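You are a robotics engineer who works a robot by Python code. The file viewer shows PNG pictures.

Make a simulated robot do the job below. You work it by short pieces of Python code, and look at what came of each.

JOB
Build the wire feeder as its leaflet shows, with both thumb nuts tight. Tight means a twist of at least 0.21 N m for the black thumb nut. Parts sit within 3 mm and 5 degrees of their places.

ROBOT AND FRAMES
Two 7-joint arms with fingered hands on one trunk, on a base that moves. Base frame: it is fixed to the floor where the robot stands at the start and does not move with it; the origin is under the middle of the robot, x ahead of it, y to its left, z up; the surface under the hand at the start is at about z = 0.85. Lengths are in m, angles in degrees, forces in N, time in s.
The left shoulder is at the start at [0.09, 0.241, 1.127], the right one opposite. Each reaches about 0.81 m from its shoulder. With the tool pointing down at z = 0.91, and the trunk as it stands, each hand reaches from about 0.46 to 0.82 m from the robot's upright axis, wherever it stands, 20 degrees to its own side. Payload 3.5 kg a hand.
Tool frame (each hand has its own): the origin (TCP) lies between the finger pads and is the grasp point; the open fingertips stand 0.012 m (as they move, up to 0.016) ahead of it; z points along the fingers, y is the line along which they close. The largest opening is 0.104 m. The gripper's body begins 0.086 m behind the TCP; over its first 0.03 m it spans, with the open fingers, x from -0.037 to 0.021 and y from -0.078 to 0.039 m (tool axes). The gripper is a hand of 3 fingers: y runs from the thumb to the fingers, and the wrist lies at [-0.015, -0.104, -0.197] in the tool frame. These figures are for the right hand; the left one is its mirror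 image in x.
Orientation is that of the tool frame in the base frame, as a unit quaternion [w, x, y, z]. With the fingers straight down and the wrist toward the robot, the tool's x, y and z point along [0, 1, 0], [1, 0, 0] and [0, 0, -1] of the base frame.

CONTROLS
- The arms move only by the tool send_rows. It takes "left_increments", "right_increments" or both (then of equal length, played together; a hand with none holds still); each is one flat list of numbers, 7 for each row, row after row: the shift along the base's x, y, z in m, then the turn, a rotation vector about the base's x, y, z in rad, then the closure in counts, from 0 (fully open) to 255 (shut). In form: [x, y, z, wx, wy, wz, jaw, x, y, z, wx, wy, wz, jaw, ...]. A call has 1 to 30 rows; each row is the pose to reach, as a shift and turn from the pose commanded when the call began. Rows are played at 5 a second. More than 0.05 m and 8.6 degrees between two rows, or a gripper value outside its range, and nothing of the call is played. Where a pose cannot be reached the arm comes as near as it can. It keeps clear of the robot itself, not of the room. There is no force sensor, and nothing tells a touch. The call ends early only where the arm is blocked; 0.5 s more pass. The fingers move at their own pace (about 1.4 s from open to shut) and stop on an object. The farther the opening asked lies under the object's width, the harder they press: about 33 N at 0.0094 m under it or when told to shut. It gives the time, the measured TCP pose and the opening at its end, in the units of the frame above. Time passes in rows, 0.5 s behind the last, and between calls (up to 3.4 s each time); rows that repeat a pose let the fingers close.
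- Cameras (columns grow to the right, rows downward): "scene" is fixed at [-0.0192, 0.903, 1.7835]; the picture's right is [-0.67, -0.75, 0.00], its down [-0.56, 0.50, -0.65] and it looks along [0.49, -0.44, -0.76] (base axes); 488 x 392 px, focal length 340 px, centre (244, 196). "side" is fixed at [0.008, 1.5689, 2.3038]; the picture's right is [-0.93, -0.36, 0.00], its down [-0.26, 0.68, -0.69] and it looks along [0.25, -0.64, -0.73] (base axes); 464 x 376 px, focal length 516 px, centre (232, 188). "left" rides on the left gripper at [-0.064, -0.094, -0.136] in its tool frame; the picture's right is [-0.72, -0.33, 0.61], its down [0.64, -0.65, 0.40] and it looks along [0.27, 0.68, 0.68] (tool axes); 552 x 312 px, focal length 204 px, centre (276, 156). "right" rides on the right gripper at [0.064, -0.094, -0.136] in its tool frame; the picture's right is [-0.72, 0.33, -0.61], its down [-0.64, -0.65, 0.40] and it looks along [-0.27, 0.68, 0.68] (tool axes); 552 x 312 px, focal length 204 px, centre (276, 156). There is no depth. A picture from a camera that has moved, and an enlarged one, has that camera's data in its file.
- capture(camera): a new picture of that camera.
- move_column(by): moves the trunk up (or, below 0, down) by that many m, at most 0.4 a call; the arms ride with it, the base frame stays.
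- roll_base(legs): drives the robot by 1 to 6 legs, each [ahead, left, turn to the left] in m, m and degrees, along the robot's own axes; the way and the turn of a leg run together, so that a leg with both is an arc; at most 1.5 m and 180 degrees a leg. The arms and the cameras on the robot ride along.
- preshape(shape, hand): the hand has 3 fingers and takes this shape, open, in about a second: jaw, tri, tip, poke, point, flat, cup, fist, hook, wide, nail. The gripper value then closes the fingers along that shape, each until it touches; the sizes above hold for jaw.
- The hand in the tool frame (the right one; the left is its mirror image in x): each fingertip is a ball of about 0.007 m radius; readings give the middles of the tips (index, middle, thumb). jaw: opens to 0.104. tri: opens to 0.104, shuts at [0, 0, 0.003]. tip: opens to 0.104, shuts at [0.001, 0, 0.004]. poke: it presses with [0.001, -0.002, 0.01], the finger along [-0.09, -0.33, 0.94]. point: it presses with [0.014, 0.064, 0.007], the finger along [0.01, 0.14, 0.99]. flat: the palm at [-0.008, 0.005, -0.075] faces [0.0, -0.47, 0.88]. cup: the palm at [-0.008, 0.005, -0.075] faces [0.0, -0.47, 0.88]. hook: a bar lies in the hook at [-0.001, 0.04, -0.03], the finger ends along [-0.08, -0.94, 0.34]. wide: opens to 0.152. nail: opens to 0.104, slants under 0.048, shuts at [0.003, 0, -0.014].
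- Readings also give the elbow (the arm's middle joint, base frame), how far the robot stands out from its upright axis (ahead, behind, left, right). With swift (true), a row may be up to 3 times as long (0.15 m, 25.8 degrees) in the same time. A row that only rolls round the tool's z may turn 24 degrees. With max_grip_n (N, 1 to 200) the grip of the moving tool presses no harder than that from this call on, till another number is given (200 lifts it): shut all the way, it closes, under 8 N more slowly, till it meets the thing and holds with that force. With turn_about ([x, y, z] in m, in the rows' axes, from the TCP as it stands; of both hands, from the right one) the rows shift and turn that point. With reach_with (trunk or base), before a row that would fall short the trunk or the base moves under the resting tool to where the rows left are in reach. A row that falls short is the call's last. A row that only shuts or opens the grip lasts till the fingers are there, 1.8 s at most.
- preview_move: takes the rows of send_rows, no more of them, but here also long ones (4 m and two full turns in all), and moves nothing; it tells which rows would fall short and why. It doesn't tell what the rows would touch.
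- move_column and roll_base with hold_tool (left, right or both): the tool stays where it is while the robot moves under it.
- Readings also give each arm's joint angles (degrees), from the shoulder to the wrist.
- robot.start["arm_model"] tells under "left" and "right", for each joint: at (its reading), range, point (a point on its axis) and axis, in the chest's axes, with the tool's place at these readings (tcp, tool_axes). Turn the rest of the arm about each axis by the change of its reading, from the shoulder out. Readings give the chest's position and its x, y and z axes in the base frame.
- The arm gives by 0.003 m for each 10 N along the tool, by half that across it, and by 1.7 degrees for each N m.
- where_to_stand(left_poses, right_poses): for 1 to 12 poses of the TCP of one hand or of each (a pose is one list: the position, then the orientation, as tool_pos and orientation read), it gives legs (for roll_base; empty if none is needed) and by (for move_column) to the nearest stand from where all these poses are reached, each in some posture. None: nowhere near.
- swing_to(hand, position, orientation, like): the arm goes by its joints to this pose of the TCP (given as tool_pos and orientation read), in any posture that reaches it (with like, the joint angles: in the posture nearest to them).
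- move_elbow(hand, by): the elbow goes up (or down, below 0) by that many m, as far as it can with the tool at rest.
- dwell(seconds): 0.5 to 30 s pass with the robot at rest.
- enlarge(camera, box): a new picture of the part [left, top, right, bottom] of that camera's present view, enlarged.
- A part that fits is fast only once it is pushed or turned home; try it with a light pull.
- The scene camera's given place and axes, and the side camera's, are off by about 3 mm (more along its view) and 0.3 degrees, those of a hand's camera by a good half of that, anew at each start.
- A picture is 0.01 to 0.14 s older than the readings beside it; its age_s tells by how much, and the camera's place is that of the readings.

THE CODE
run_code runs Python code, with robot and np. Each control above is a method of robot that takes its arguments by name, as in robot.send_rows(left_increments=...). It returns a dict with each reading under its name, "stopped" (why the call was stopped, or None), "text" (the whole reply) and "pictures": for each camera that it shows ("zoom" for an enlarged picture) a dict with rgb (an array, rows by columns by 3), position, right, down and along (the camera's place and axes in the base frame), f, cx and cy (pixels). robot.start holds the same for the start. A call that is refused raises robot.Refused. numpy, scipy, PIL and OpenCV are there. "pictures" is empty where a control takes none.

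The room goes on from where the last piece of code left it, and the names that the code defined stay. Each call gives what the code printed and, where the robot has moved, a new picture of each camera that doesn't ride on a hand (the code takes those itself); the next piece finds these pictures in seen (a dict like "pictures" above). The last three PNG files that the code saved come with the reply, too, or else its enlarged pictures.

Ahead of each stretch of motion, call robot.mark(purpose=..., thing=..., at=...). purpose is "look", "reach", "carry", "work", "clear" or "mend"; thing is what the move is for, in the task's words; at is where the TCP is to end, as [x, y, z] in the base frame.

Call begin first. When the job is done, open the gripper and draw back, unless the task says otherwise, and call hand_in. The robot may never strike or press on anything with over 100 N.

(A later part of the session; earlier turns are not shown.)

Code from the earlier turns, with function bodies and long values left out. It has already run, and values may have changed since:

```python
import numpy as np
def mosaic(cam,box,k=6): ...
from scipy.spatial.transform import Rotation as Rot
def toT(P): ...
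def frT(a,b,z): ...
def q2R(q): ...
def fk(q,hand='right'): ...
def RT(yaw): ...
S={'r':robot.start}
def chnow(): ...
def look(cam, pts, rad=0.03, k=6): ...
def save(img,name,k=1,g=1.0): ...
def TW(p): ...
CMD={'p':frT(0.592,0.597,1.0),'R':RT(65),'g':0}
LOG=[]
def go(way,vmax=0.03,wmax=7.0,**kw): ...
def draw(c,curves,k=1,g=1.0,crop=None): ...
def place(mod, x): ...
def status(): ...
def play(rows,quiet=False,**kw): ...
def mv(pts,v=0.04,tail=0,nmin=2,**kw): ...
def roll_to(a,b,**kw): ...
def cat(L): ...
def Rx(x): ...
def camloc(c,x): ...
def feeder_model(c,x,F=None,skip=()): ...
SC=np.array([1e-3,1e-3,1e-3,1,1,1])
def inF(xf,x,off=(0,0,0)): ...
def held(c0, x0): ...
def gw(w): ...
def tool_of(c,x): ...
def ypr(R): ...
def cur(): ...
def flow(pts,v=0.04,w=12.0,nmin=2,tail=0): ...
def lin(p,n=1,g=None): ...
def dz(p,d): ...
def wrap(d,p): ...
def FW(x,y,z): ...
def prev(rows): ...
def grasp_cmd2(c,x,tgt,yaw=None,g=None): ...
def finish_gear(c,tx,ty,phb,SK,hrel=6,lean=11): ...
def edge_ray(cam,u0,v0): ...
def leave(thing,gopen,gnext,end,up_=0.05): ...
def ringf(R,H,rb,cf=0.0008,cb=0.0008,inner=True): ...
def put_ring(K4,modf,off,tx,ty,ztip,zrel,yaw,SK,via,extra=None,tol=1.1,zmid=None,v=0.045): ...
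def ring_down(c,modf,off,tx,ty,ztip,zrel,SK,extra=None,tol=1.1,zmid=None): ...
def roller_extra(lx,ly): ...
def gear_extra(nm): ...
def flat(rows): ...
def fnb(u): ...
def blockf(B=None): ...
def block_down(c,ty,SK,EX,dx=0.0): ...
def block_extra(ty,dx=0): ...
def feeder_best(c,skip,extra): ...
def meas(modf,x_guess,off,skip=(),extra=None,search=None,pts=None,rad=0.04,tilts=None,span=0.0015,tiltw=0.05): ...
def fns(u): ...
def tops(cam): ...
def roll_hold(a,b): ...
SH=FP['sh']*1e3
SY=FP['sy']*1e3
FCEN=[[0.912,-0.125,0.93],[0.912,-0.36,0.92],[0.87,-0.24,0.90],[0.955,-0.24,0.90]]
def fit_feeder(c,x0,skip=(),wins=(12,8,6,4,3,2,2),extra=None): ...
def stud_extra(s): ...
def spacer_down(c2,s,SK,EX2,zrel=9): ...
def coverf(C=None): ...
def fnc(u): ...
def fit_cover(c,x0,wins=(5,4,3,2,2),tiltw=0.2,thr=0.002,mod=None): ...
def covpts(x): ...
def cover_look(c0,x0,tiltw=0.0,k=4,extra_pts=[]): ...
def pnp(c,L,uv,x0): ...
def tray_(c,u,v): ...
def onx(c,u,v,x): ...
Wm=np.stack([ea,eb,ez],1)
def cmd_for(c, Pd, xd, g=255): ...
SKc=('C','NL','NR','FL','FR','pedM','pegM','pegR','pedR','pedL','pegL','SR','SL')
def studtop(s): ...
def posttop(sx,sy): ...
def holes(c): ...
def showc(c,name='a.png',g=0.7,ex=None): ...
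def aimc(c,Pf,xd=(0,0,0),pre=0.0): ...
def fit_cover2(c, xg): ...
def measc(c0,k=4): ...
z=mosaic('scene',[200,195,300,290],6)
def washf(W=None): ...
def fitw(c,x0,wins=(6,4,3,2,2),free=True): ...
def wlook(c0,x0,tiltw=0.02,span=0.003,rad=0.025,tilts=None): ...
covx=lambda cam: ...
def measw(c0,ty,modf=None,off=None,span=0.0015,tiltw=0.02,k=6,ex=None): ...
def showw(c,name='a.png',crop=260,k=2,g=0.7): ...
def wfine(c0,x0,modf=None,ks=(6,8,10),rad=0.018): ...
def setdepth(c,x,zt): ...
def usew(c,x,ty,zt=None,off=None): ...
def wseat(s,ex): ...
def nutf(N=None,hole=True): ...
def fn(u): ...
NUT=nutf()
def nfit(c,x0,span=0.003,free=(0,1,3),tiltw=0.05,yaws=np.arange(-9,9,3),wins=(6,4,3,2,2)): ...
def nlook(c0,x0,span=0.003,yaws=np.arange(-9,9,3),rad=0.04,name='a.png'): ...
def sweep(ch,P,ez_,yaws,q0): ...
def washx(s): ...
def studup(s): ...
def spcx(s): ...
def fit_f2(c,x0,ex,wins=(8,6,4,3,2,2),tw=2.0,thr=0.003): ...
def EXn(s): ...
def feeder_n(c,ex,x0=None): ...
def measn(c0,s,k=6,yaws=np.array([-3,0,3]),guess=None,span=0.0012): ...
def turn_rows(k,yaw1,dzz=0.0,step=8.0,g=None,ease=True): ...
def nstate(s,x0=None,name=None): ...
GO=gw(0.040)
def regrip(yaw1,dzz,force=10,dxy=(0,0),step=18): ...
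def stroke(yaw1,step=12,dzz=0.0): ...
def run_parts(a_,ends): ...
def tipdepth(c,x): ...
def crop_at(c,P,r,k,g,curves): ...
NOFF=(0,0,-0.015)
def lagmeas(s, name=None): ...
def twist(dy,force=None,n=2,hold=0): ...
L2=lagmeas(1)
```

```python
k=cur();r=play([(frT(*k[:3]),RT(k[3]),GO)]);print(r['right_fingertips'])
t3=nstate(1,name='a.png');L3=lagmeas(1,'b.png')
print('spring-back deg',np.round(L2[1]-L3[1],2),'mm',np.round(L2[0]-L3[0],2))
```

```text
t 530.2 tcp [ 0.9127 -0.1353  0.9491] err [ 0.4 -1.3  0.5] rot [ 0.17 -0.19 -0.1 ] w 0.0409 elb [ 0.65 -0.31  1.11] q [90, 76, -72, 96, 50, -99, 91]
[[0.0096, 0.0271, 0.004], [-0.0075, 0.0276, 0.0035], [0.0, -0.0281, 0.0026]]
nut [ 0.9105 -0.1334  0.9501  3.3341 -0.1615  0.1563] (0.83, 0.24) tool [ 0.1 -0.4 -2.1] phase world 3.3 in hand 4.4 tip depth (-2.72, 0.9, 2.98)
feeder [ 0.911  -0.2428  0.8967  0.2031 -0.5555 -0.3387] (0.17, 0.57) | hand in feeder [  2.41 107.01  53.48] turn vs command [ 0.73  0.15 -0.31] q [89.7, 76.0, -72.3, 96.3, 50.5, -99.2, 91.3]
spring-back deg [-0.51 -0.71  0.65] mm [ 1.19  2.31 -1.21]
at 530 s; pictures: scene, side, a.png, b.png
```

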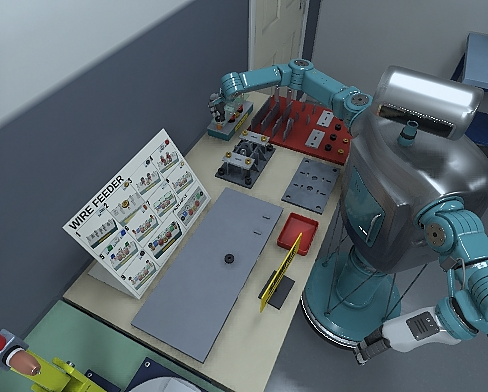

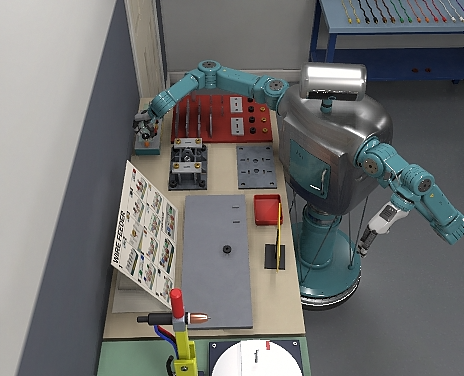

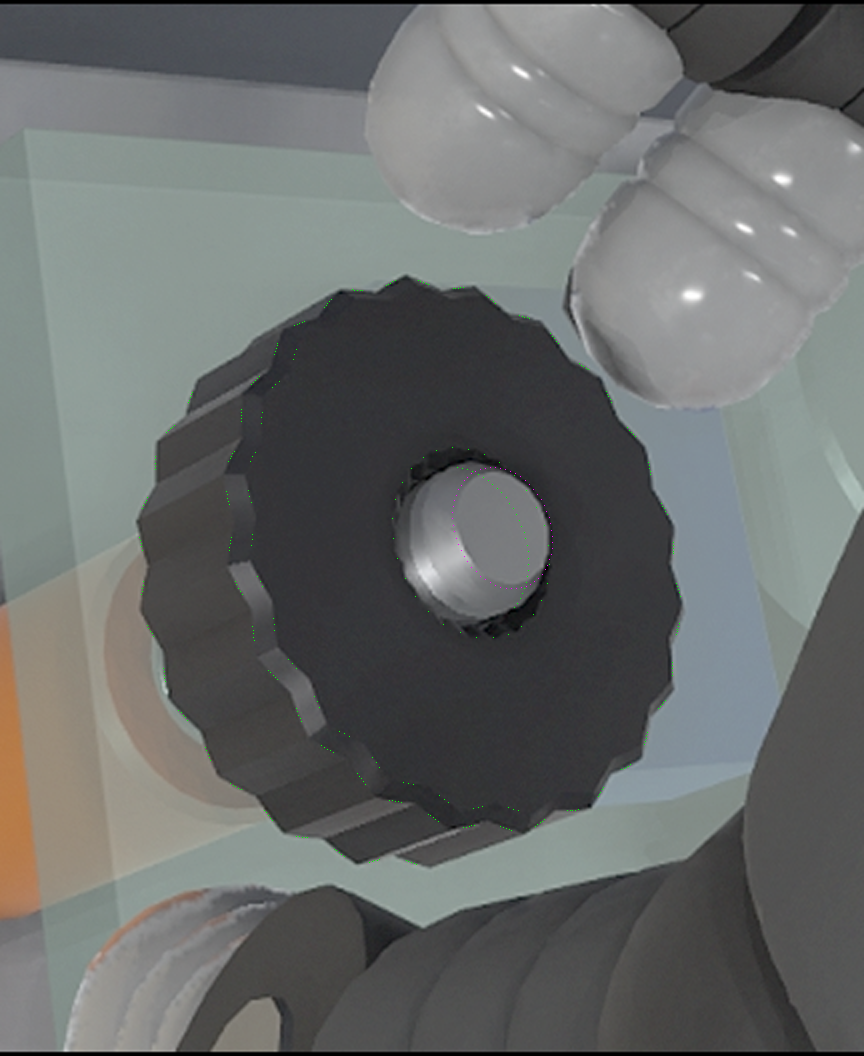

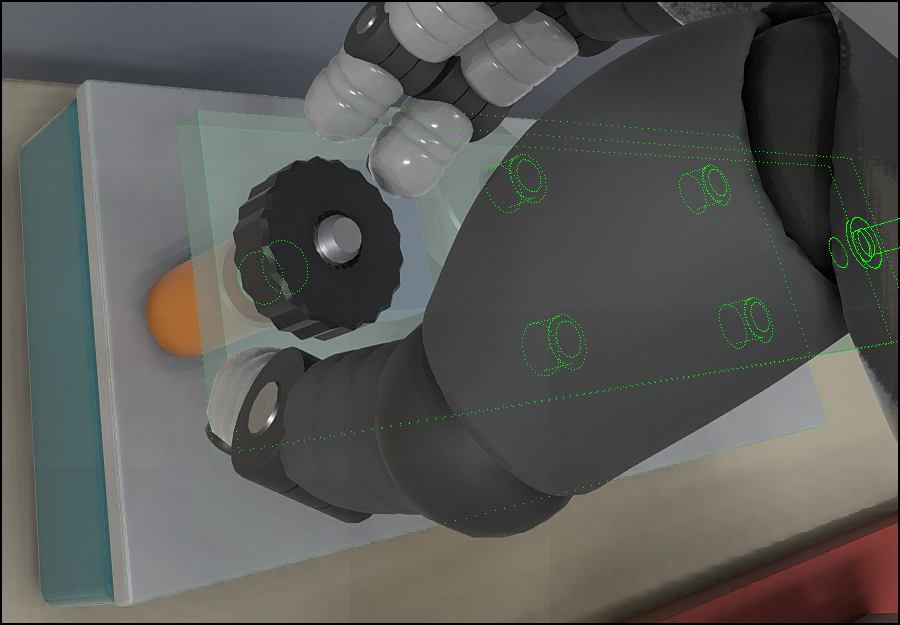

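```python
def fkw(r):
    p,R,pts=fk(np.array(r['right_joint angles']),'right');C=np.array(r['chest axes']).T
    return np.array(r['chest position'])+C@p,C@R,pts,C
for p,R,g,r in LOG[-16:]:
    pf,Rf,_,_=fkw(r);pr=np.array(r['right_tool_pos']);Rr=q2R(r['right_orientation'])
    f=lambda A,B:np.round(np.degrees(R.T@Rot.from_matrix(A@B.T).as_rotvec()),2)
    print(r['t'],'yaw %4.0f'%ypr(R)[0],'g',int(g),'read-cmd',np.round(1000*R.T@(pr-p),1),f(Rr,R),'| joints-cmd',np.round(1000*R.T@(pf-p),1),f(Rf,R),'| chest',r['chest position'])
r=LOG[-1][3];q=np.array(r['right_joint angles']);p0,R0,_,_=fkw(r)
J=[]
for i in range(7):
    r2=dict(r);qq=q.copy();qq[i]+=0.1;r2['right_joint angles']=qq;p1,R1,_,_=fkw(r2)
    J.append(np.r_[R0.T@(p1-p0),R0.T@Rot.from_matrix(R1@R0.T).as_rotvec()]/np.radians(0.1))
J=np.array(J).T;print(np.round(J,3))
save(z['rgb'][::6,::6],'b.png')
```

```text
503.4 yaw   85 g 255 read-cmd [0.6 1.5 0.6] [0.08 0.24 0.26] | joints-cmd [0.3 2.2 0.8] [0.17 0.23 0.17] | chest [0.1997, 0.1074, 1.1277]
504.9 yaw   48 g 255 read-cmd [1.2 1.  0.3] [-0.45  0.08  0.21] | joints-cmd [1.6 1.6 0.4] [-0.3   0.15  0.23] | chest [0.1999, 0.1077, 1.1277]
506.3 yaw   12 g 255 read-cmd [-0.7  1.6 -0.1] [-0.1   0.31  0.35] | joints-cmd [1.9 1.3 0.2] [-0.25  0.34  0.25] | chest [0.2001, 0.1077, 1.1277]
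507.4 yaw  -24 g 255 read-cmd [-0.2  2.2 -0.1] [-0.48  0.33  0.34] | joints-cmd [0.3 0.9 0.5] [-0.46  0.18  0.41] | chest [0.2005, 0.1062, 1.1296]
508.6 yaw  -58 g 255 read-cmd [-0.1  1.9 -0.1] [-0.26  0.77  0.4 ] | joints-cmd [0.7 0.9 0.1] [-0.2   0.68  0.25] | chest [0.2006, 0.106, 1.1296]
513.5 yaw   85 g 255 read-cmd [ 1.2 -0.1 -0.3] [-0.26  0.19  0.38] | joints-cmd [0.4 1.1 1.1] [-0.33  0.18  0.39] | chest [0.2003, 0.1056, 1.1299]
514.9 yaw   38 g 255 read-cmd [ 1.3  1.  -0.7] [ 0.11 -0.03  0.42] | joints-cmd [1.1 1.2 1. ] [0.07 0.06 0.37] | chest [0.2003, 0.106, 1.1298]
516.3 yaw  -10 g 255 read-cmd [2.4 0.6 0.4] [-0.29  0.38  0.22] | joints-cmd [2.  0.8 1.6] [-0.3   0.32  0.12] | chest [0.2007, 0.1063, 1.1295]
517.7 yaw  -57 g 255 read-cmd [1.4 1.1 1.6] [-0.52  0.5   0.27] | joints-cmd [ 1.7  0.9 -0.4] [-0.5   0.61  0.24] | chest [0.2007, 0.1053, 1.1324]
522.8 yaw   85 g 255 read-cmd [ 0.4  0.5 -0.1] [-0.37  0.17  0.49] | joints-cmd [-1.  -0.6  0.4] [-0.3   0.28  0.38] | chest [0.202, 0.1051, 1.1292]
524.1 yaw   50 g 255 read-cmd [ 0.3 -0.2 -0.1] [-0.32  0.17  0.23] | joints-cmd [-1.4  1.5 -0.6] [-0.46  0.17  0.2 ] | chest [0.2019, 0.1052, 1.1292]
525.4 yaw   20 g 255 read-cmd [-0.2 -0.1 -0.4] [-0.42  0.18  0.3 ] | joints-cmd [-1.3  1.3  0.1] [-0.28  0.2   0.45] | chest [0.2021, 0.1053, 1.1292]
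526.7 yaw  -15 g 255 read-cmd [3.2 1.5 0.8] [-0.19  0.47  0.02] | joints-cmd [ 1.6  0.9 -0.6] [-0.14  0.41  0.17] | chest [0.2006, 0.1064, 1.1297]
527.9 yaw  -29 g 255 read-cmd [ 3.1  0.6 -1.2] [-0.31  0.18 -0.36] | joints-cmd [ 3.3  0.5 -1.1] [-0.33  0.34 -0.26] | chest [0.2007, 0.1064, 1.1301]
528.6 yaw  -37 g 255 read-cmd [ 3.8 -0.5 -0.2] [-0.42  0.54 -0.47] | joints-cmd [ 4.   0.4 -0.7] [-0.34  0.62 -0.49] | chest [0.2008, 0.1065, 1.1301]
530.2 yaw  -37 g 156 read-cmd [-0.8  1.1 -0.5] [-0.05  0.25  0.1 ] | joints-cmd [-0.  -0.3  0.1] [-0.11  0.12  0.06] | chest [0.2005, 0.1058, 1.1298]
[[ 0.173 -0.403  0.158  0.109 -0.011  0.22   0.035]
 [ 0.041  0.353  0.015 -0.273 -0.196 -0.014  0.012]
 [-0.408 -0.064 -0.321 -0.026  0.105 -0.01  -0.009]
 [-0.227 -0.199  0.01  -0.109  0.987  0.023 -0.   ]
 [ 0.974 -0.048  0.999  0.052 -0.114  0.798  0.602]
 [ 0.001  0.979  0.051 -0.993 -0.114 -0.602  0.799]]
at 530 s; pictures: b.png
```

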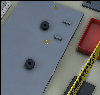

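```python
r=regrip(14,-0.0002,force=32);print(r['right_fingertips'])
u0=nstate(1);M0=lagmeas(1)
twist(14,n=3);u1=nstate(1,name='a.png');M1=lagmeas(1)
print('nut turned',round(wrap(u0['xg'][3]-u1['xg'][3],18),1),'lag change',np.round(M1[1]-M0[1],2),'shift',np.round(M1[0]-M0[0],2))
```

```text
t 533.3 tcp [ 0.9121 -0.1341  0.9465] err [-0.1 -0.1 -1.9] rot [ 0.15 -0.17 -0.3 ] w 0.0196 elb [ 0.61 -0.36  1.12] q [85, 90, -70, 99, 68, -64, 40]
[[0.0092, 0.0163, 0.0041], [-0.0099, 0.0155, 0.0035], [0.0003, -0.0207, 0.0023]]
nut [ 0.9116 -0.1354  0.9507  3.3122 -0.1027 -0.0406] (0.55, 0.24) tool [-0.9 -1.7 -2.2] phase world 3.3 in hand 7.5 tip depth (-2.84, 0.83, 2.98)
feeder [ 0.913  -0.2445  0.896   0.1982 -0.1524 -0.4718] (0.41, 0.56) | hand in feeder [ -0.04 110.29  50.76] turn vs command [ 0.3  0.3 -0.5] q [85.1, 90.0, -70.1, 99.0, 67.8, -63.6, 39.8]
t 534.4 tcp [ 0.9128 -0.1314  0.9495] err [0.5 2.7 1.1] rot [ 0.22 -0.13 -0.13] w 0.0176 elb [ 0.62 -0.35  1.12] q [85, 87, -69, 101, 60, -73, 57]
[[0.0092, 0.0138, 0.0041], [-0.0099, 0.0177, 0.0042], [-0.0005, -0.0184, 0.0022]]
nut [ 0.9105 -0.1349  0.9498  2.5462 -0.2934  0.0957] (0.48, 0.24) tool [-3.2 -1.5 -2. ] phase world 2.5 in hand 2.6 tip depth (-2.83, 0.75, 2.98)
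feeder [ 0.9112 -0.244   0.8958  0.0823 -0.1454 -0.3086] (0.44, 0.56) | hand in feeder [  2.1  112.46  54.02] turn vs command [ 0.37  0.18 -0.21] q [84.9, 87.3, -69.1, 101.1, 59.6, -72.6, 57.2]
nut turned 0.8 lag change [ 0.07 -0.12  0.29] shift [2.15 2.17 3.26]
at 534 s; pictures: scene, side, a.png
```

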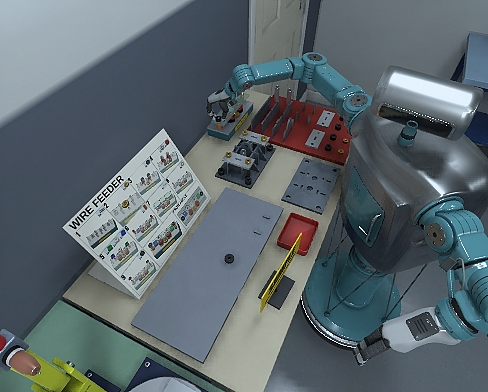

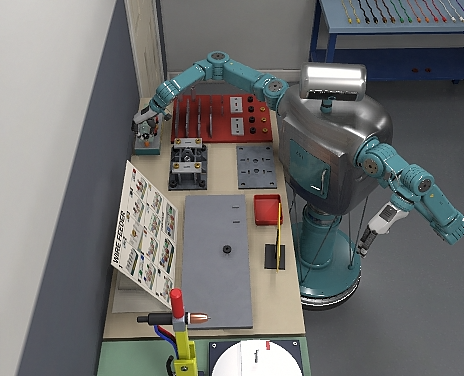

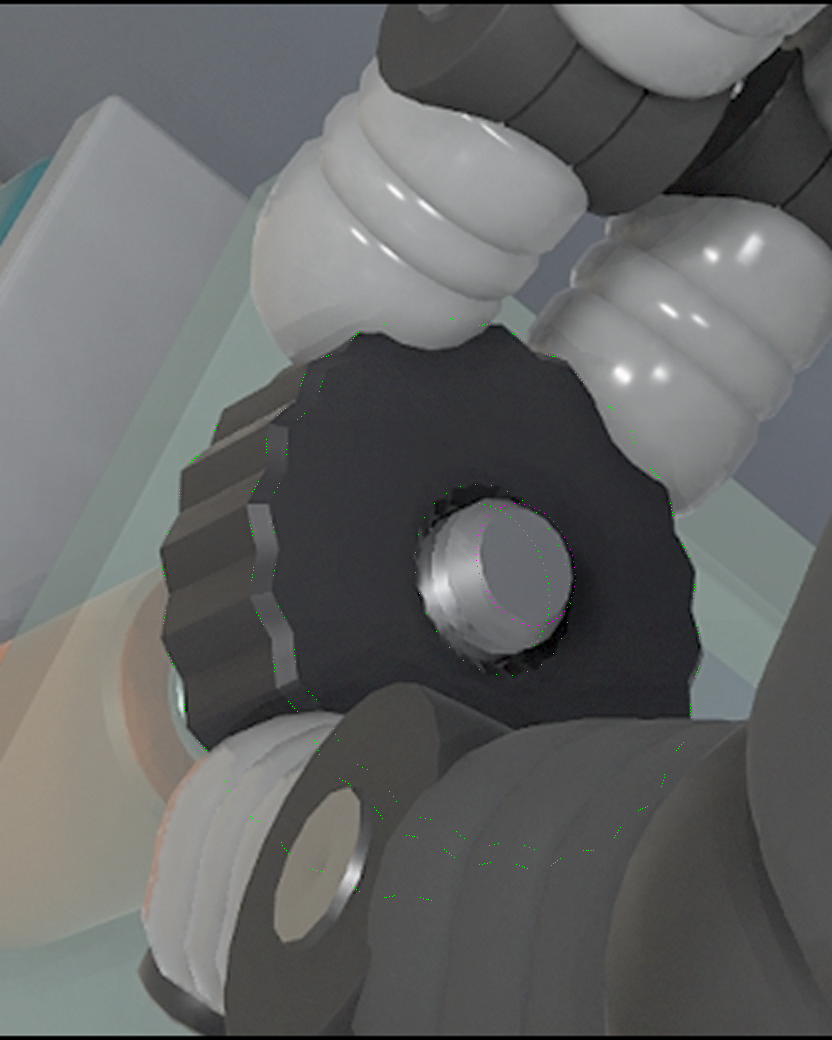

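```python
twist(16,n=3);u2=nstate(1,name='a.png');M2=lagmeas(1)
print('nut turned',round(wrap(u0['xg'][3]-u2['xg'][3]-5,18)+5,1),'lag change',np.round(M2[1]-M0[1],2),'shift',np.round(M2[0]-M0[0],2))
```

```text
t 535.4 tcp [ 0.9138 -0.1319  0.9495] err [1.5 2.2 1.1] rot [ 0.61 -0.47  0.41] w 0.0169 elb [ 0.63 -0.34  1.11] q [85, 83, -68, 101, 54, -84, 73]
[[0.0091, 0.0128, 0.0045], [-0.0105, 0.0179, 0.0041], [-0.0005, -0.0184, 0.0022]]
nut [ 0.9114 -0.1348  0.9502 -8.7929 -0.1572 -0.0215] (0.44, 0.25) tool [-4.4 -1.1 -1.7] phase world 9.2 in hand 6.8 tip depth (-2.88, 0.77, 2.99)
feeder [ 0.911  -0.2426  0.8972  0.1349  0.3653  0.3714] (0.39, 0.55) | hand in feeder [  2.68 111.    51.61] turn vs command [ 0.24 -0.84  0.28] q [84.9, 82.9, -68.2, 100.8, 53.7, -83.9, 73.2]
nut turned 12.1 lag change [-0.06 -1.14  0.78] shift [2.72 0.71 0.85]
at 535 s; pictures: scene, side, a.png
```

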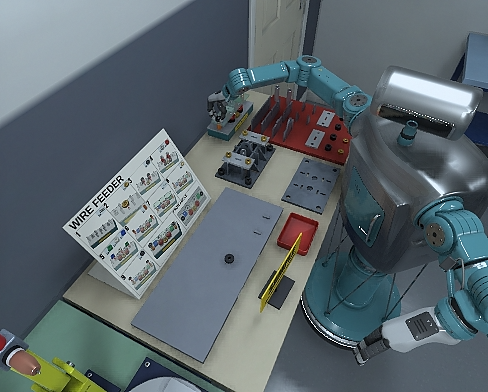

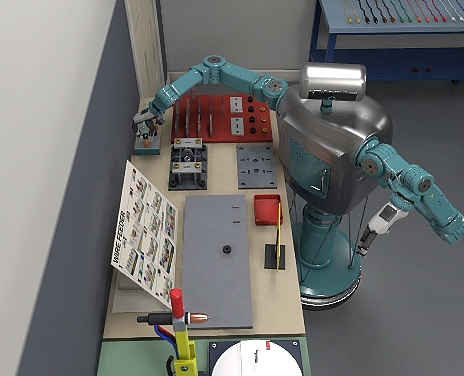

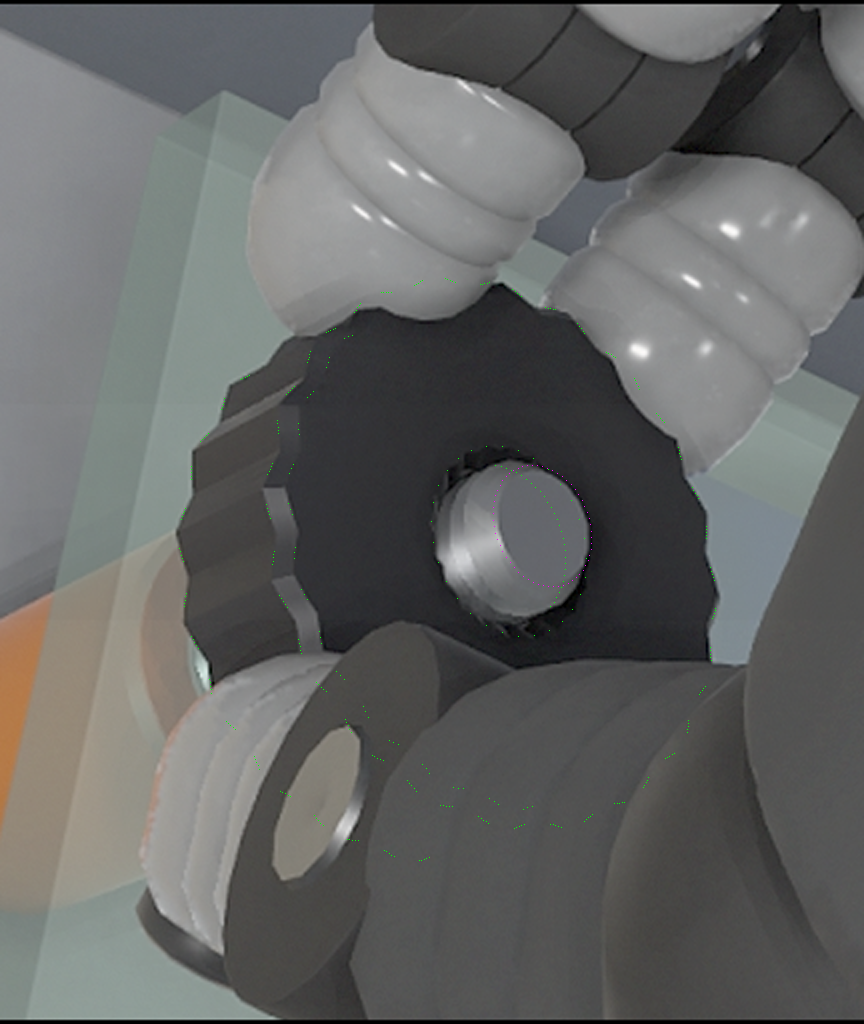

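```python
twist(10,n=2);u3=nstate(1,name='a.png');M3=lagmeas(1)
print('nut turned',round(wrap(u2['xg'][3]-u3['xg'][3]-5,18)+5,1),'lag change',np.round(M3[1]-M0[1],2),'shift',np.round(M3[0]-M0[0],2))
for p,R,g,r in LOG[-5:]:
    pf,Rf,_,_=fkw(r);pr=np.array(r['right_tool_pos']);Rr=q2R(r['right_orientation'])
    f=lambda A,B:np.round(np.degrees(R.T@Rot.from_matrix(A@B.T).as_rotvec()),2)
    print(r['t'],'yaw %4.0f'%ypr(R)[0],'g',int(g),'read-cmd',np.round(1000*R.T@(pr-p),1),f(Rr,R),'| joints-cmd',np.round(1000*R.T@(pf-p),1),f(Rf,R))
```

```text
t 536.4 tcp [ 0.9143 -0.132   0.9495] err [2.  2.1 1.1] rot [ 0.27 -0.39  0.52] w 0.0169 elb [ 0.64 -0.32  1.12] q [85, 79, -68, 99, 51, -92, 82]
[[0.0091, 0.0128, 0.0045], [-0.0105, 0.0179, 0.0041], [0.0007, -0.0179, 0.0024]]
nut [ 0.9111 -0.1327  0.9505  1.8952 -0.1554  0.1329] (0.44, 0.23) tool [-4.4 -1.1 -1.9] phase world 1.9 in hand 9.4 tip depth (-2.89, 0.87, 2.99)
feeder [ 0.9113 -0.2411  0.8971  0.1231 -0.0663  0.0774] (0.3, 0.47) | hand in feeder [  3.14 109.07  52.5 ] turn vs command [ 0.34 -0.47  0.4 ] q [85.2, 79.3, -67.6, 99.0, 51.0, -91.7, 81.6]
nut turned 7.3 lag change [ 0.03 -0.76  0.9 ] shift [ 3.18 -1.22  1.74]
530.2 yaw  -37 g 156 read-cmd [-0.8  1.1 -0.5] [-0.05  0.25  0.1 ] | joints-cmd [-0.  -0.3  0.1] [-0.11  0.12  0.06]
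533.3 yaw   14 g 255 read-cmd [-0.  -0.2  1.9] [-0.2  0.1  0.3] | joints-cmd [-0.   0.8 -0.2] [-0.21  0.08  0.23]
534.4 yaw    0 g 255 read-cmd [ 2.7  0.5 -1.1] [-0.13  0.22  0.13] | joints-cmd [ 1.7  0.8 -0.6] [-0.23  0.27  0.05]
535.4 yaw  -16 g 255 read-cmd [ 2.5  0.9 -1.1] [-0.28  0.71 -0.41] | joints-cmd [2.9 0.7 0.3] [-0.18  0.63 -0.41]
536.4 yaw  -26 g 255 read-cmd [ 2.7  0.9 -1.1] [-0.23  0.41 -0.52] | joints-cmd [ 3.6  1.1 -0.4] [-0.29  0.42 -0.48]
at 536 s; pictures: scene, side, a.png
```

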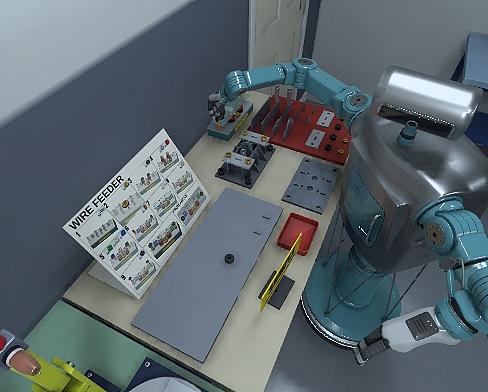

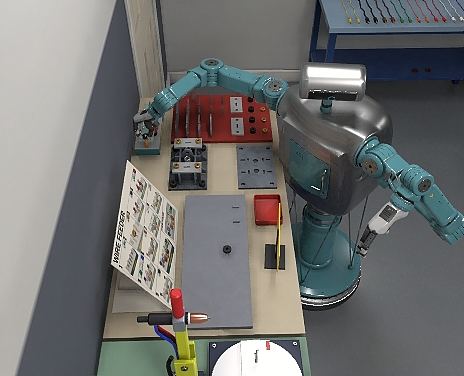

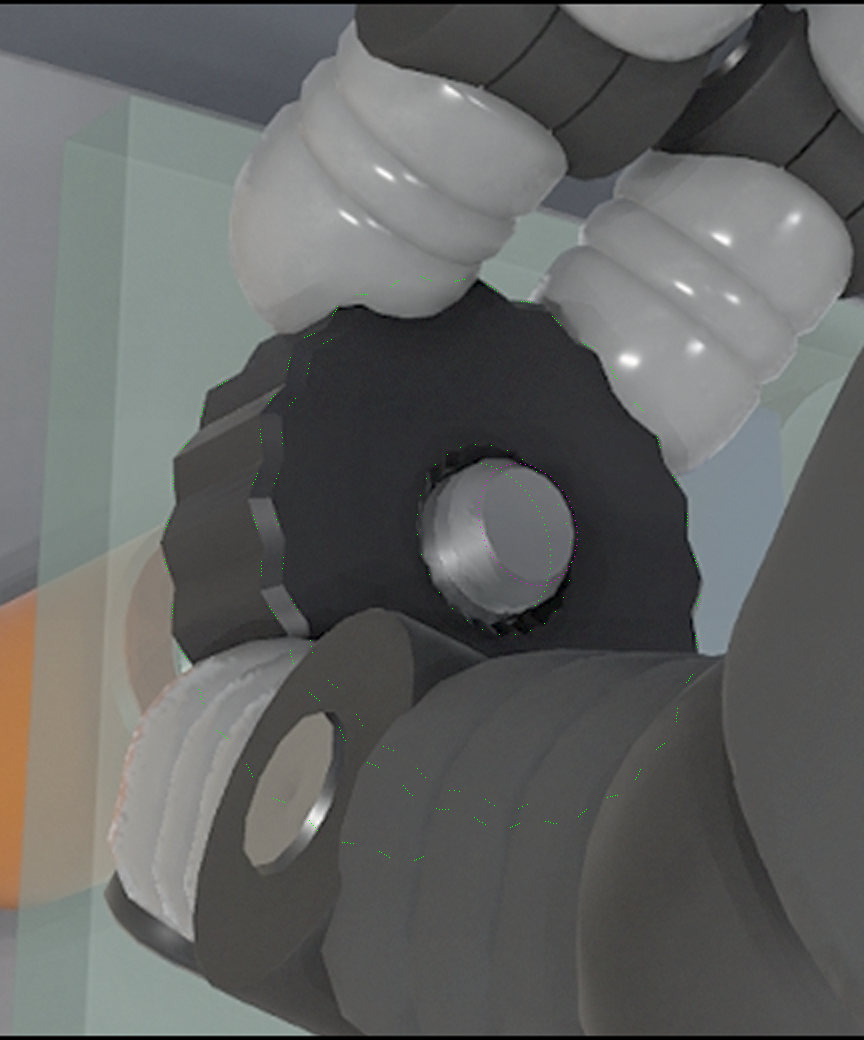

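```python
k=cur();r=play([(frT(*k[:3]),RT(k[3]),GO)])
u4=nstate(1,name='a.png');M4=lagmeas(1)
print('spring-back deg',np.round(M3[1]-M4[1],2),'nut back',round(wrap(u4['xg'][3]-u3['xg'][3],18),1))
xn2=np.array([0.5941,0.3843,0.8821,4.7,0,0])
k=cur();g=k[4]
via=[(k[0],k[1],k[2]+0.03,k[3],g),(0.86,-0.085,1.012,-12,gw(0.043)),(0.71,0.11,1.015,12,gw(0.043)),(0.615,0.33,0.975,20,gw(0.043)),(0.596,0.382,0.93,20,gw(0.043)),(0.5955,0.384,0.908,20,gw(0.043))]
rows=flow(via,v=0.045);print(len(rows),robot.preview_move(right_increments=flat(rows))['text'])
```

```text
t 537.8 tcp [ 0.9139 -0.1337  0.948 ] err [ 1.6  0.3 -0.4] rot [ 0.08 -0.21 -0.37] w 0.0396 elb [ 0.64 -0.33  1.11] q [85, 80, -68, 99, 51, -92, 82]
nut [ 0.9103 -0.134   0.9501  2.9095 -0.0367  0.0863] (0.83, 0.24) tool [-0.3 -0.8 -2.3] phase world 2.9 in hand 11.2 tip depth (-2.69, 0.83, 2.99)
feeder [ 0.9107 -0.2424  0.8961  0.2353  0.1108 -0.1737] (0.29, 0.53) | hand in feeder [  3.82 108.73  51.67] turn vs command [-0.03 -0.04 -0.61] q [85.2, 79.5, -67.7, 99.1, 51.1, -92.3, 82.1]
spring-back deg [ 0.37 -0.42  1.01] nut back 1.0
20 every row is in reach
right fingertips at the last pose, as now bent (base frame): [[0.419, 0.608, 0.904], [0.43, 0.594, 0.904], [0.382, 0.563, 0.905]]
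at 538 s; pictures: scene, side, a.png
```

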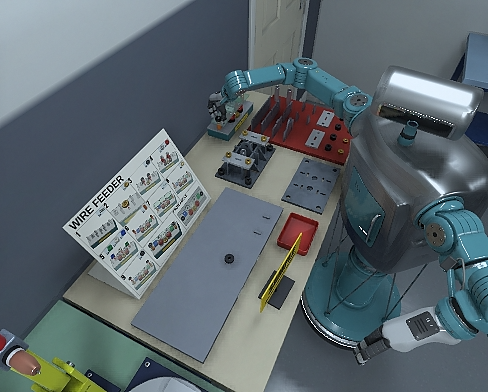

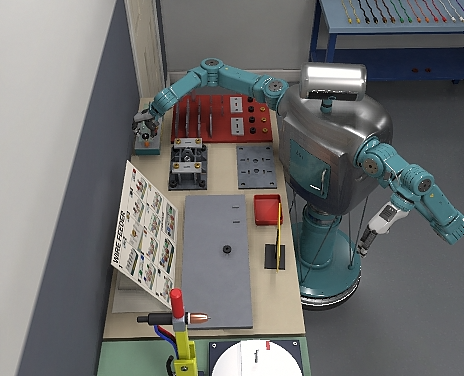

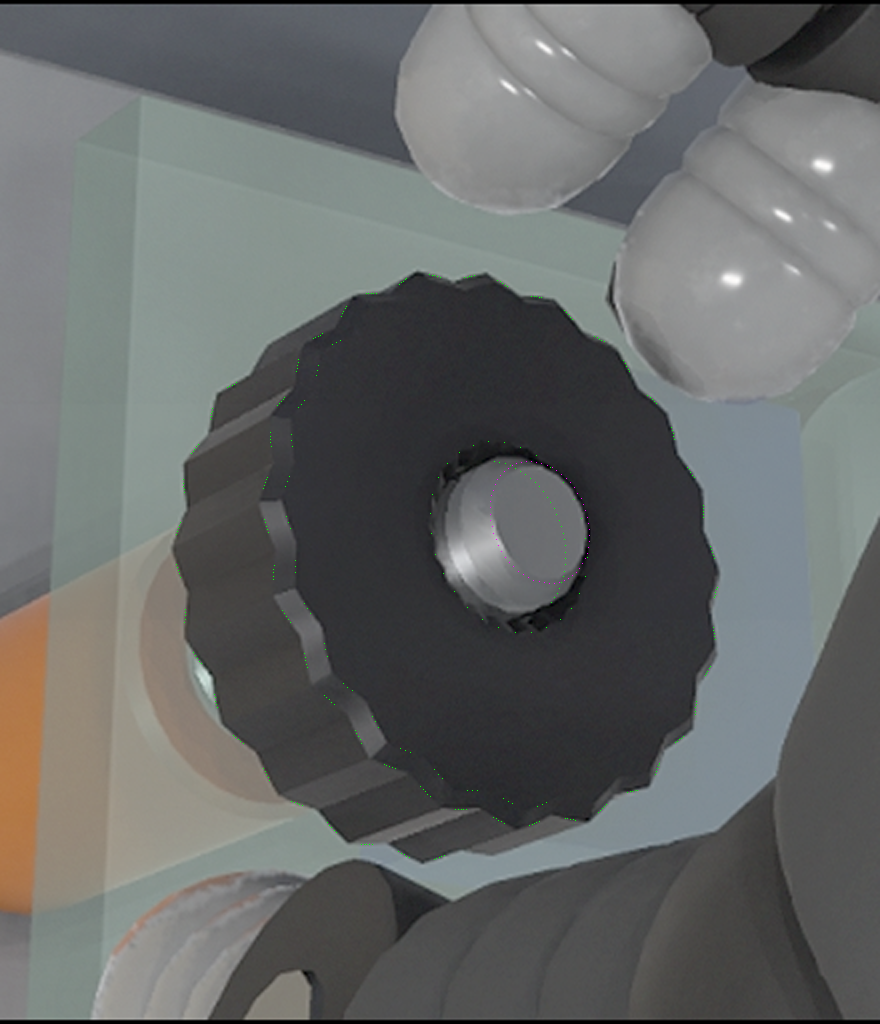

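```python
robot.mark(purpose='clear',thing='black thumb nut',at=frT(0.86,-0.085,1.012).tolist())
robot.mark(purpose='reach',thing='black thumb nut',at=frT(0.5955,0.384,0.88).tolist())
play(rows)
cn1=look('right',[xn2[:3]],0.03,k=8);xn,ql=nfit(cn1,xn2,tiltw=1,span=0.004);print(xn,ql,tool_of(cn1,xn))
save(draw(cn1,[place(NUT(camloc(cn1,xn)),xn)[0]],1,0.5),'a.png')
z=mosaic('side',[190,200,310,300],6);save(z['rgb'],'b.png',1)
```

```text
t 542.3 tcp [0.5921 0.3851 0.9048] err [-3.4  1.1 -3.2] rot [ 0.16 -0.   -0.2 ] w 0.0417 elb [0.6  0.07 1.11] q [100, -2, -92, 74, 52, -92, 97]
[ 0.5934  0.3827  0.8831  4.8004 -0.0147 -0.0221] (0.72, 0.25) [-1.7692 -0.1096 22.6644]
at 542 s; pictures: scene, side, a.png, b.png
```

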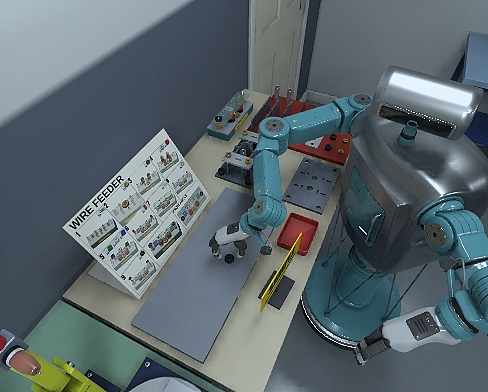

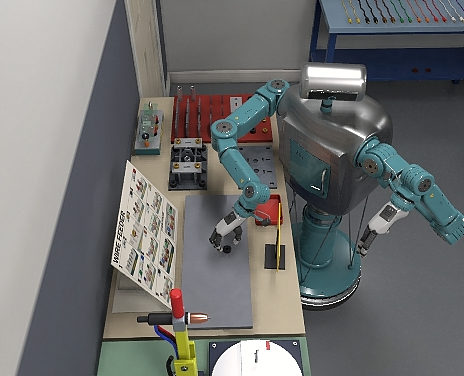

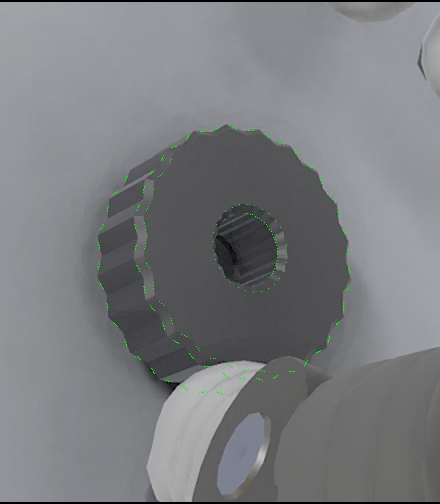

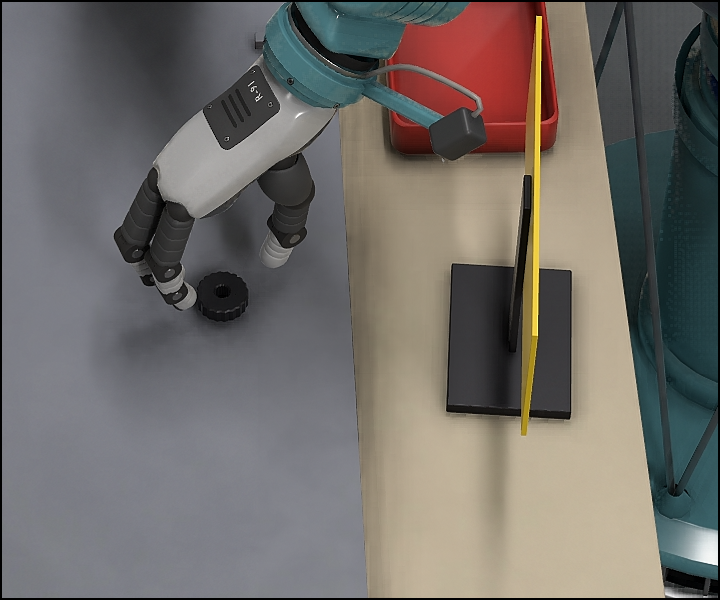

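```python
GN=np.array([-1.0,-1.5,-1.8])
t=grasp_cmd2(cn1,xn,GN);go([lin(dz(t,0.005),2),lin(t,2)])
cn3=look('right',[xn[:3]],0.04,k=8);xn3,ql=nfit(cn3,xn,tiltw=1,yaws=np.array([-2,0,2]));d=tool_of(cn3,xn3)-GN;print(xn3,ql,d)
assert ql[0]>0.5 and abs(d[0])<2.5 and abs(d[1])<3 and abs(d[2])<1.8
r=go([lin(cur(),1,255)],max_grip_n=7.5);print(r['right_fingertips'])
robot.mark(purpose='carry',thing='black thumb nut',at=[float(v) for v in TW(FW(0,-SY,70))])
k=cur();r=mv([(k[0]+0.002,k[1],k[2]+0.04,20,255),(0.625,0.345,0.985,20,255),(0.69,0.24,1.02,24,255)],v=0.035);print(r['right_fingertips'])
cn4=nlook(cn3,xn3)
```

```text
t 543.3 tcp [0.5978 0.3846 0.8821] err [ 0.7  0.9 -1.4] rot [ 0.32 -0.01 -0.2 ] w 0.0417 elb [0.6  0.07 1.1 ] q [97, -2, -94, 74, 50, -90, 98]
[ 0.5931  0.3822  0.8834  4.8057 -0.1418 -0.0745] (0.82, 0.25) [ 1.0973 -1.2889  1.3469]
t 544.8 tcp [0.5975 0.3844 0.882 ] err [ 0.4  0.7 -1.5] rot [ 0.32 -0.01 -0.2 ] w 0.0227 elb [0.6  0.07 1.1 ] q [97, -2, -94, 74, 50, -90, 98]
[[0.0096, 0.0188, 0.0039], [-0.0096, 0.0186, 0.0039], [-0.0002, -0.0194, 0.0036]]
t 547.4 tcp [0.6875 0.2397 1.0192] err [-2.5 -0.3 -0.8] rot [ 0.   -0.16 -0.34] w 0.0227 elb [ 0.69 -0.08  1.17] q [109, 31, -83, 104, 62, -98, 85]
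[[0.0091, 0.0171, 0.0032], [-0.01, 0.0165, 0.0041], [0.0003, -0.0213, 0.0036]]
nut [ 0.6847  0.2404  1.0198 10.0872 -2.8313  0.0326] (0.6, 0.25) tool [ 0.2 -1.8 -0.4] moved in hand [ 0.9  0.5 -0.1  1.5 -2.4  0.2]
at 547 s; pictures: scene, side, a.png
```

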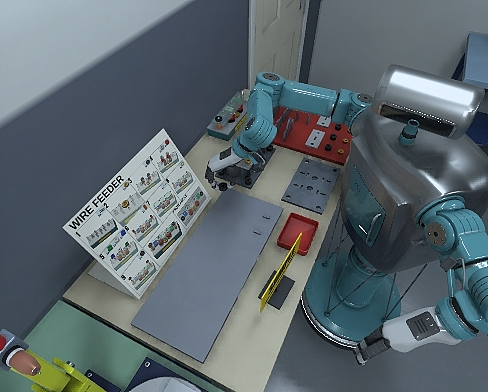

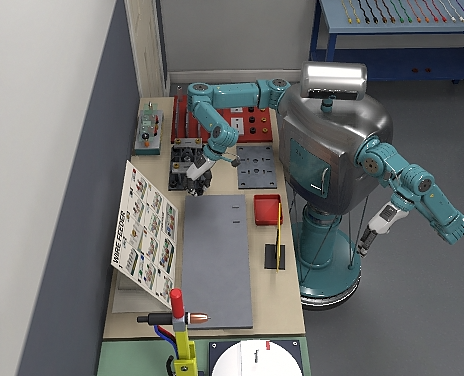

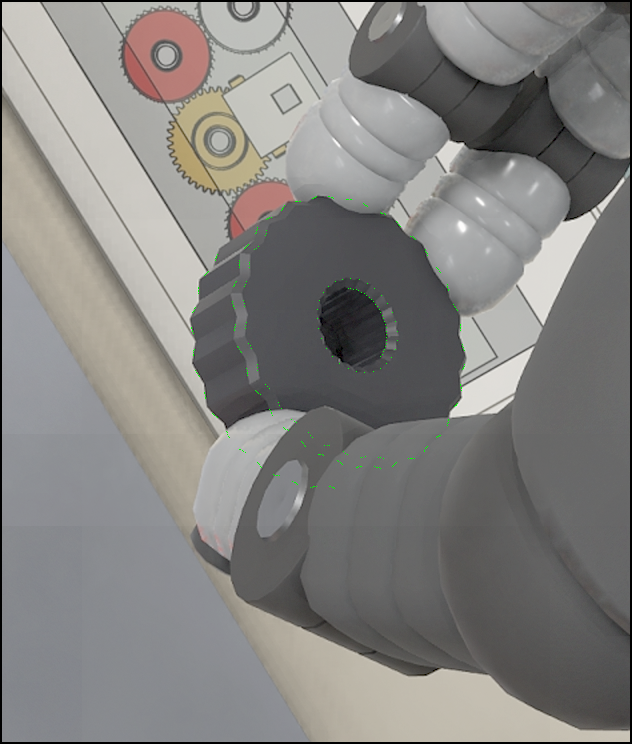

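```python
roll_to(0.168,-0.205);status()
cn4b=nlook(cn4,cn4['xg'],yaws=np.array([-2,0,2]))
dyw=82-cur()[3]
h=cmd_for(cn4b,FW(2,-SY-1,SH+15+12),(cn4b['xg'][3]+dyw,0,0));print(h)
via=[(0.80,-0.14,1.025,45,255,h[5]*0.3,h[6]*0.3),(0.885,-0.31,1.015,72,255,h[5]*0.8,h[6]*0.8),(h[0]-0.003,h[1]+0.003,h[2]+0.015,h[3]-1,255,h[5],h[6]),h]
rows=flow(via,v=0.04,tail=1);print(len(rows),robot.preview_move(right_increments=flat(rows))['text'])
sweep(chnow(),FW(0,-SY,56),1.12,(0,40,70,82),[119,88,-107,101,60,-68,60]);sweep(chnow(),FW(0,-SY,56),1.12,(-30,-50,-60),[119,88,-107,101,60,-68,60])
```

```text
base [ 0.17  -0.203 39.6  ] dh -0.3 cmd [  0.6878   0.0627   1.0206  23.9999 255.       0.       0.    ] {}
t 549.3 tcp [0.6853 0.0624 1.0198] err [-2.5 -0.3 -0.8] rot [ 0.24  0.08 -0.34] w 0.0215 elb [ 0.68 -0.26  1.17] q [109, 31, -83, 104, 62, -97, 85]
nut [ 0.6836  0.0613  1.0212 11.3883 -2.2146 -0.1021] (0.56, 0.25) tool [-0.  -2.1 -0.6] moved in hand [-0.3 -0.3  0.2  1.4  0.4 -0.4]
[  0.9136  -0.3503   0.9788  81.6365 255.       2.2896  -0.7994]
16 every row is in reach
right fingertips at the last pose, as now bent (base frame): [[0.963, 0.037, 0.975], [0.981, 0.041, 0.974], [0.982, 0.003, 0.975]]
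0 [108  92 -93 100  62 -70  51] 0.0 [ 0.6  -0.55  1.13]
40 [112  94 -96  87  94 -58  -9] 0.0 [ 0.59 -0.56  1.13]
70 [ 71  85 -52  67 113 -73 -52] 0.0 [ 0.62 -0.53  1.12]
82 [ 86  80 -65  57 116 -82 -67] 0.0 [ 0.64 -0.51  1.12]
-30 [ 83  84 -66  98  52 -91  81] 0.0 [ 0.63 -0.52  1.12]
-50 [  93   77  -76   92   52 -103   98] 0.0 [ 0.65 -0.49  1.12]
-60 [  95   74  -78   87   52 -109  105] 0.0 [ 0.66 -0.47  1.12]
at 549 s; pictures: scene, side, a.png
```

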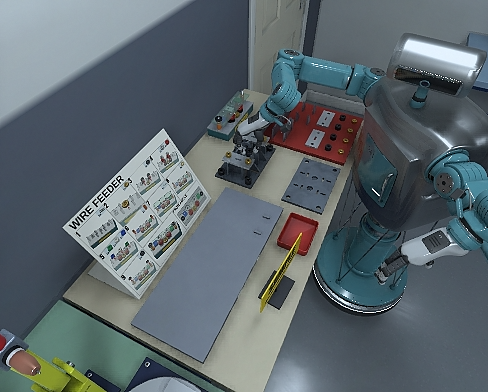

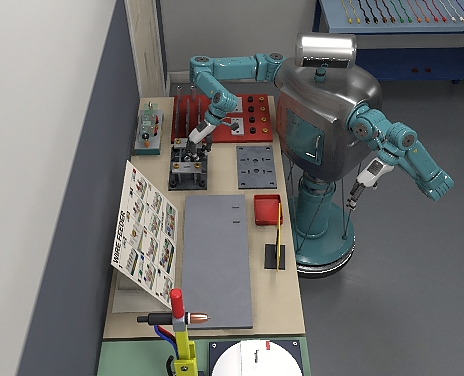

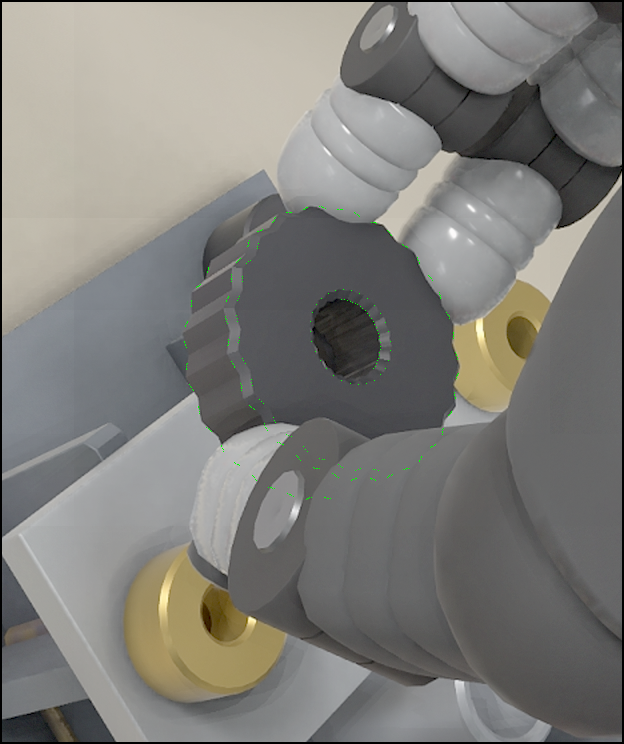

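```python
r=play(rows)
def measn(c0,s,k=6,yaws=np.array([-3,0,3]),guess=None,span=0.0012):
    t=toT(np.array(S['r']['right_tool_pos']));ex=EXn(s);ty=s*SY
    c=look('right',[FW(x_,ty+y_,z_) for x_,y_,z_ in ((-50,s*17,0),(50,s*17,0),(-50,-s*160,0),(30,-s*160,38),(0,0,70))]+[t],0.03,k=k)
    xf,qf=feeder_n(c,ex,x0=np.array([0.9130,-0.2445,0.896,0.14,0,0]));xg=held(c0,c0['xg'])(c) if guess is None else guess(c,xf)
    x,qg=nfit(c,xg,span=span,free=(0,1,2,3,4,5),tiltw=0.0,yaws=yaws);rel=inF(xf,x,NOFF)
    c.update(xf=xf,xg=x,rel=rel,skip=SKc,modf=NUT,qg=qg,qf=qf,ex=ex)
    print('feeder',np.round(xf,4),qf,'| nut bottom vs stud top',np.round(rel-[0,ty,SH,0,0,0],2),qg,'tool',np.round(tool_of(c,x),1),'moved',np.round((x-xg)/SC,1));return c
cn5=measn(cn4b,-1);showw(cn5,crop=200,k=2,g=0.6);showw(cn5,'b.png',None,1)
```

```text
t 553.5 tcp [ 0.9117 -0.3516  0.9774] err [-1.9 -1.3 -1.4] rot [-0.16  0.08 -0.27] w 0.0217 elb [ 0.64 -0.5   1.13] q [100, 78, -77, 52, 118, -86, -66]
feeder [ 0.9133 -0.2445  0.8946  0.1468 -0.1478 -0.6086] (0.47, 0.49) | nut bottom vs stud top [-2.34 -0.95 10.8  68.99  0.73  3.68] (0.6, 0.25) tool [ 0.1 -1.7 -0.4] moved [-0.1  0.5 -0.2  0.   0.6  3. ]
at 554 s; pictures: scene, side, a.png, b.png
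```

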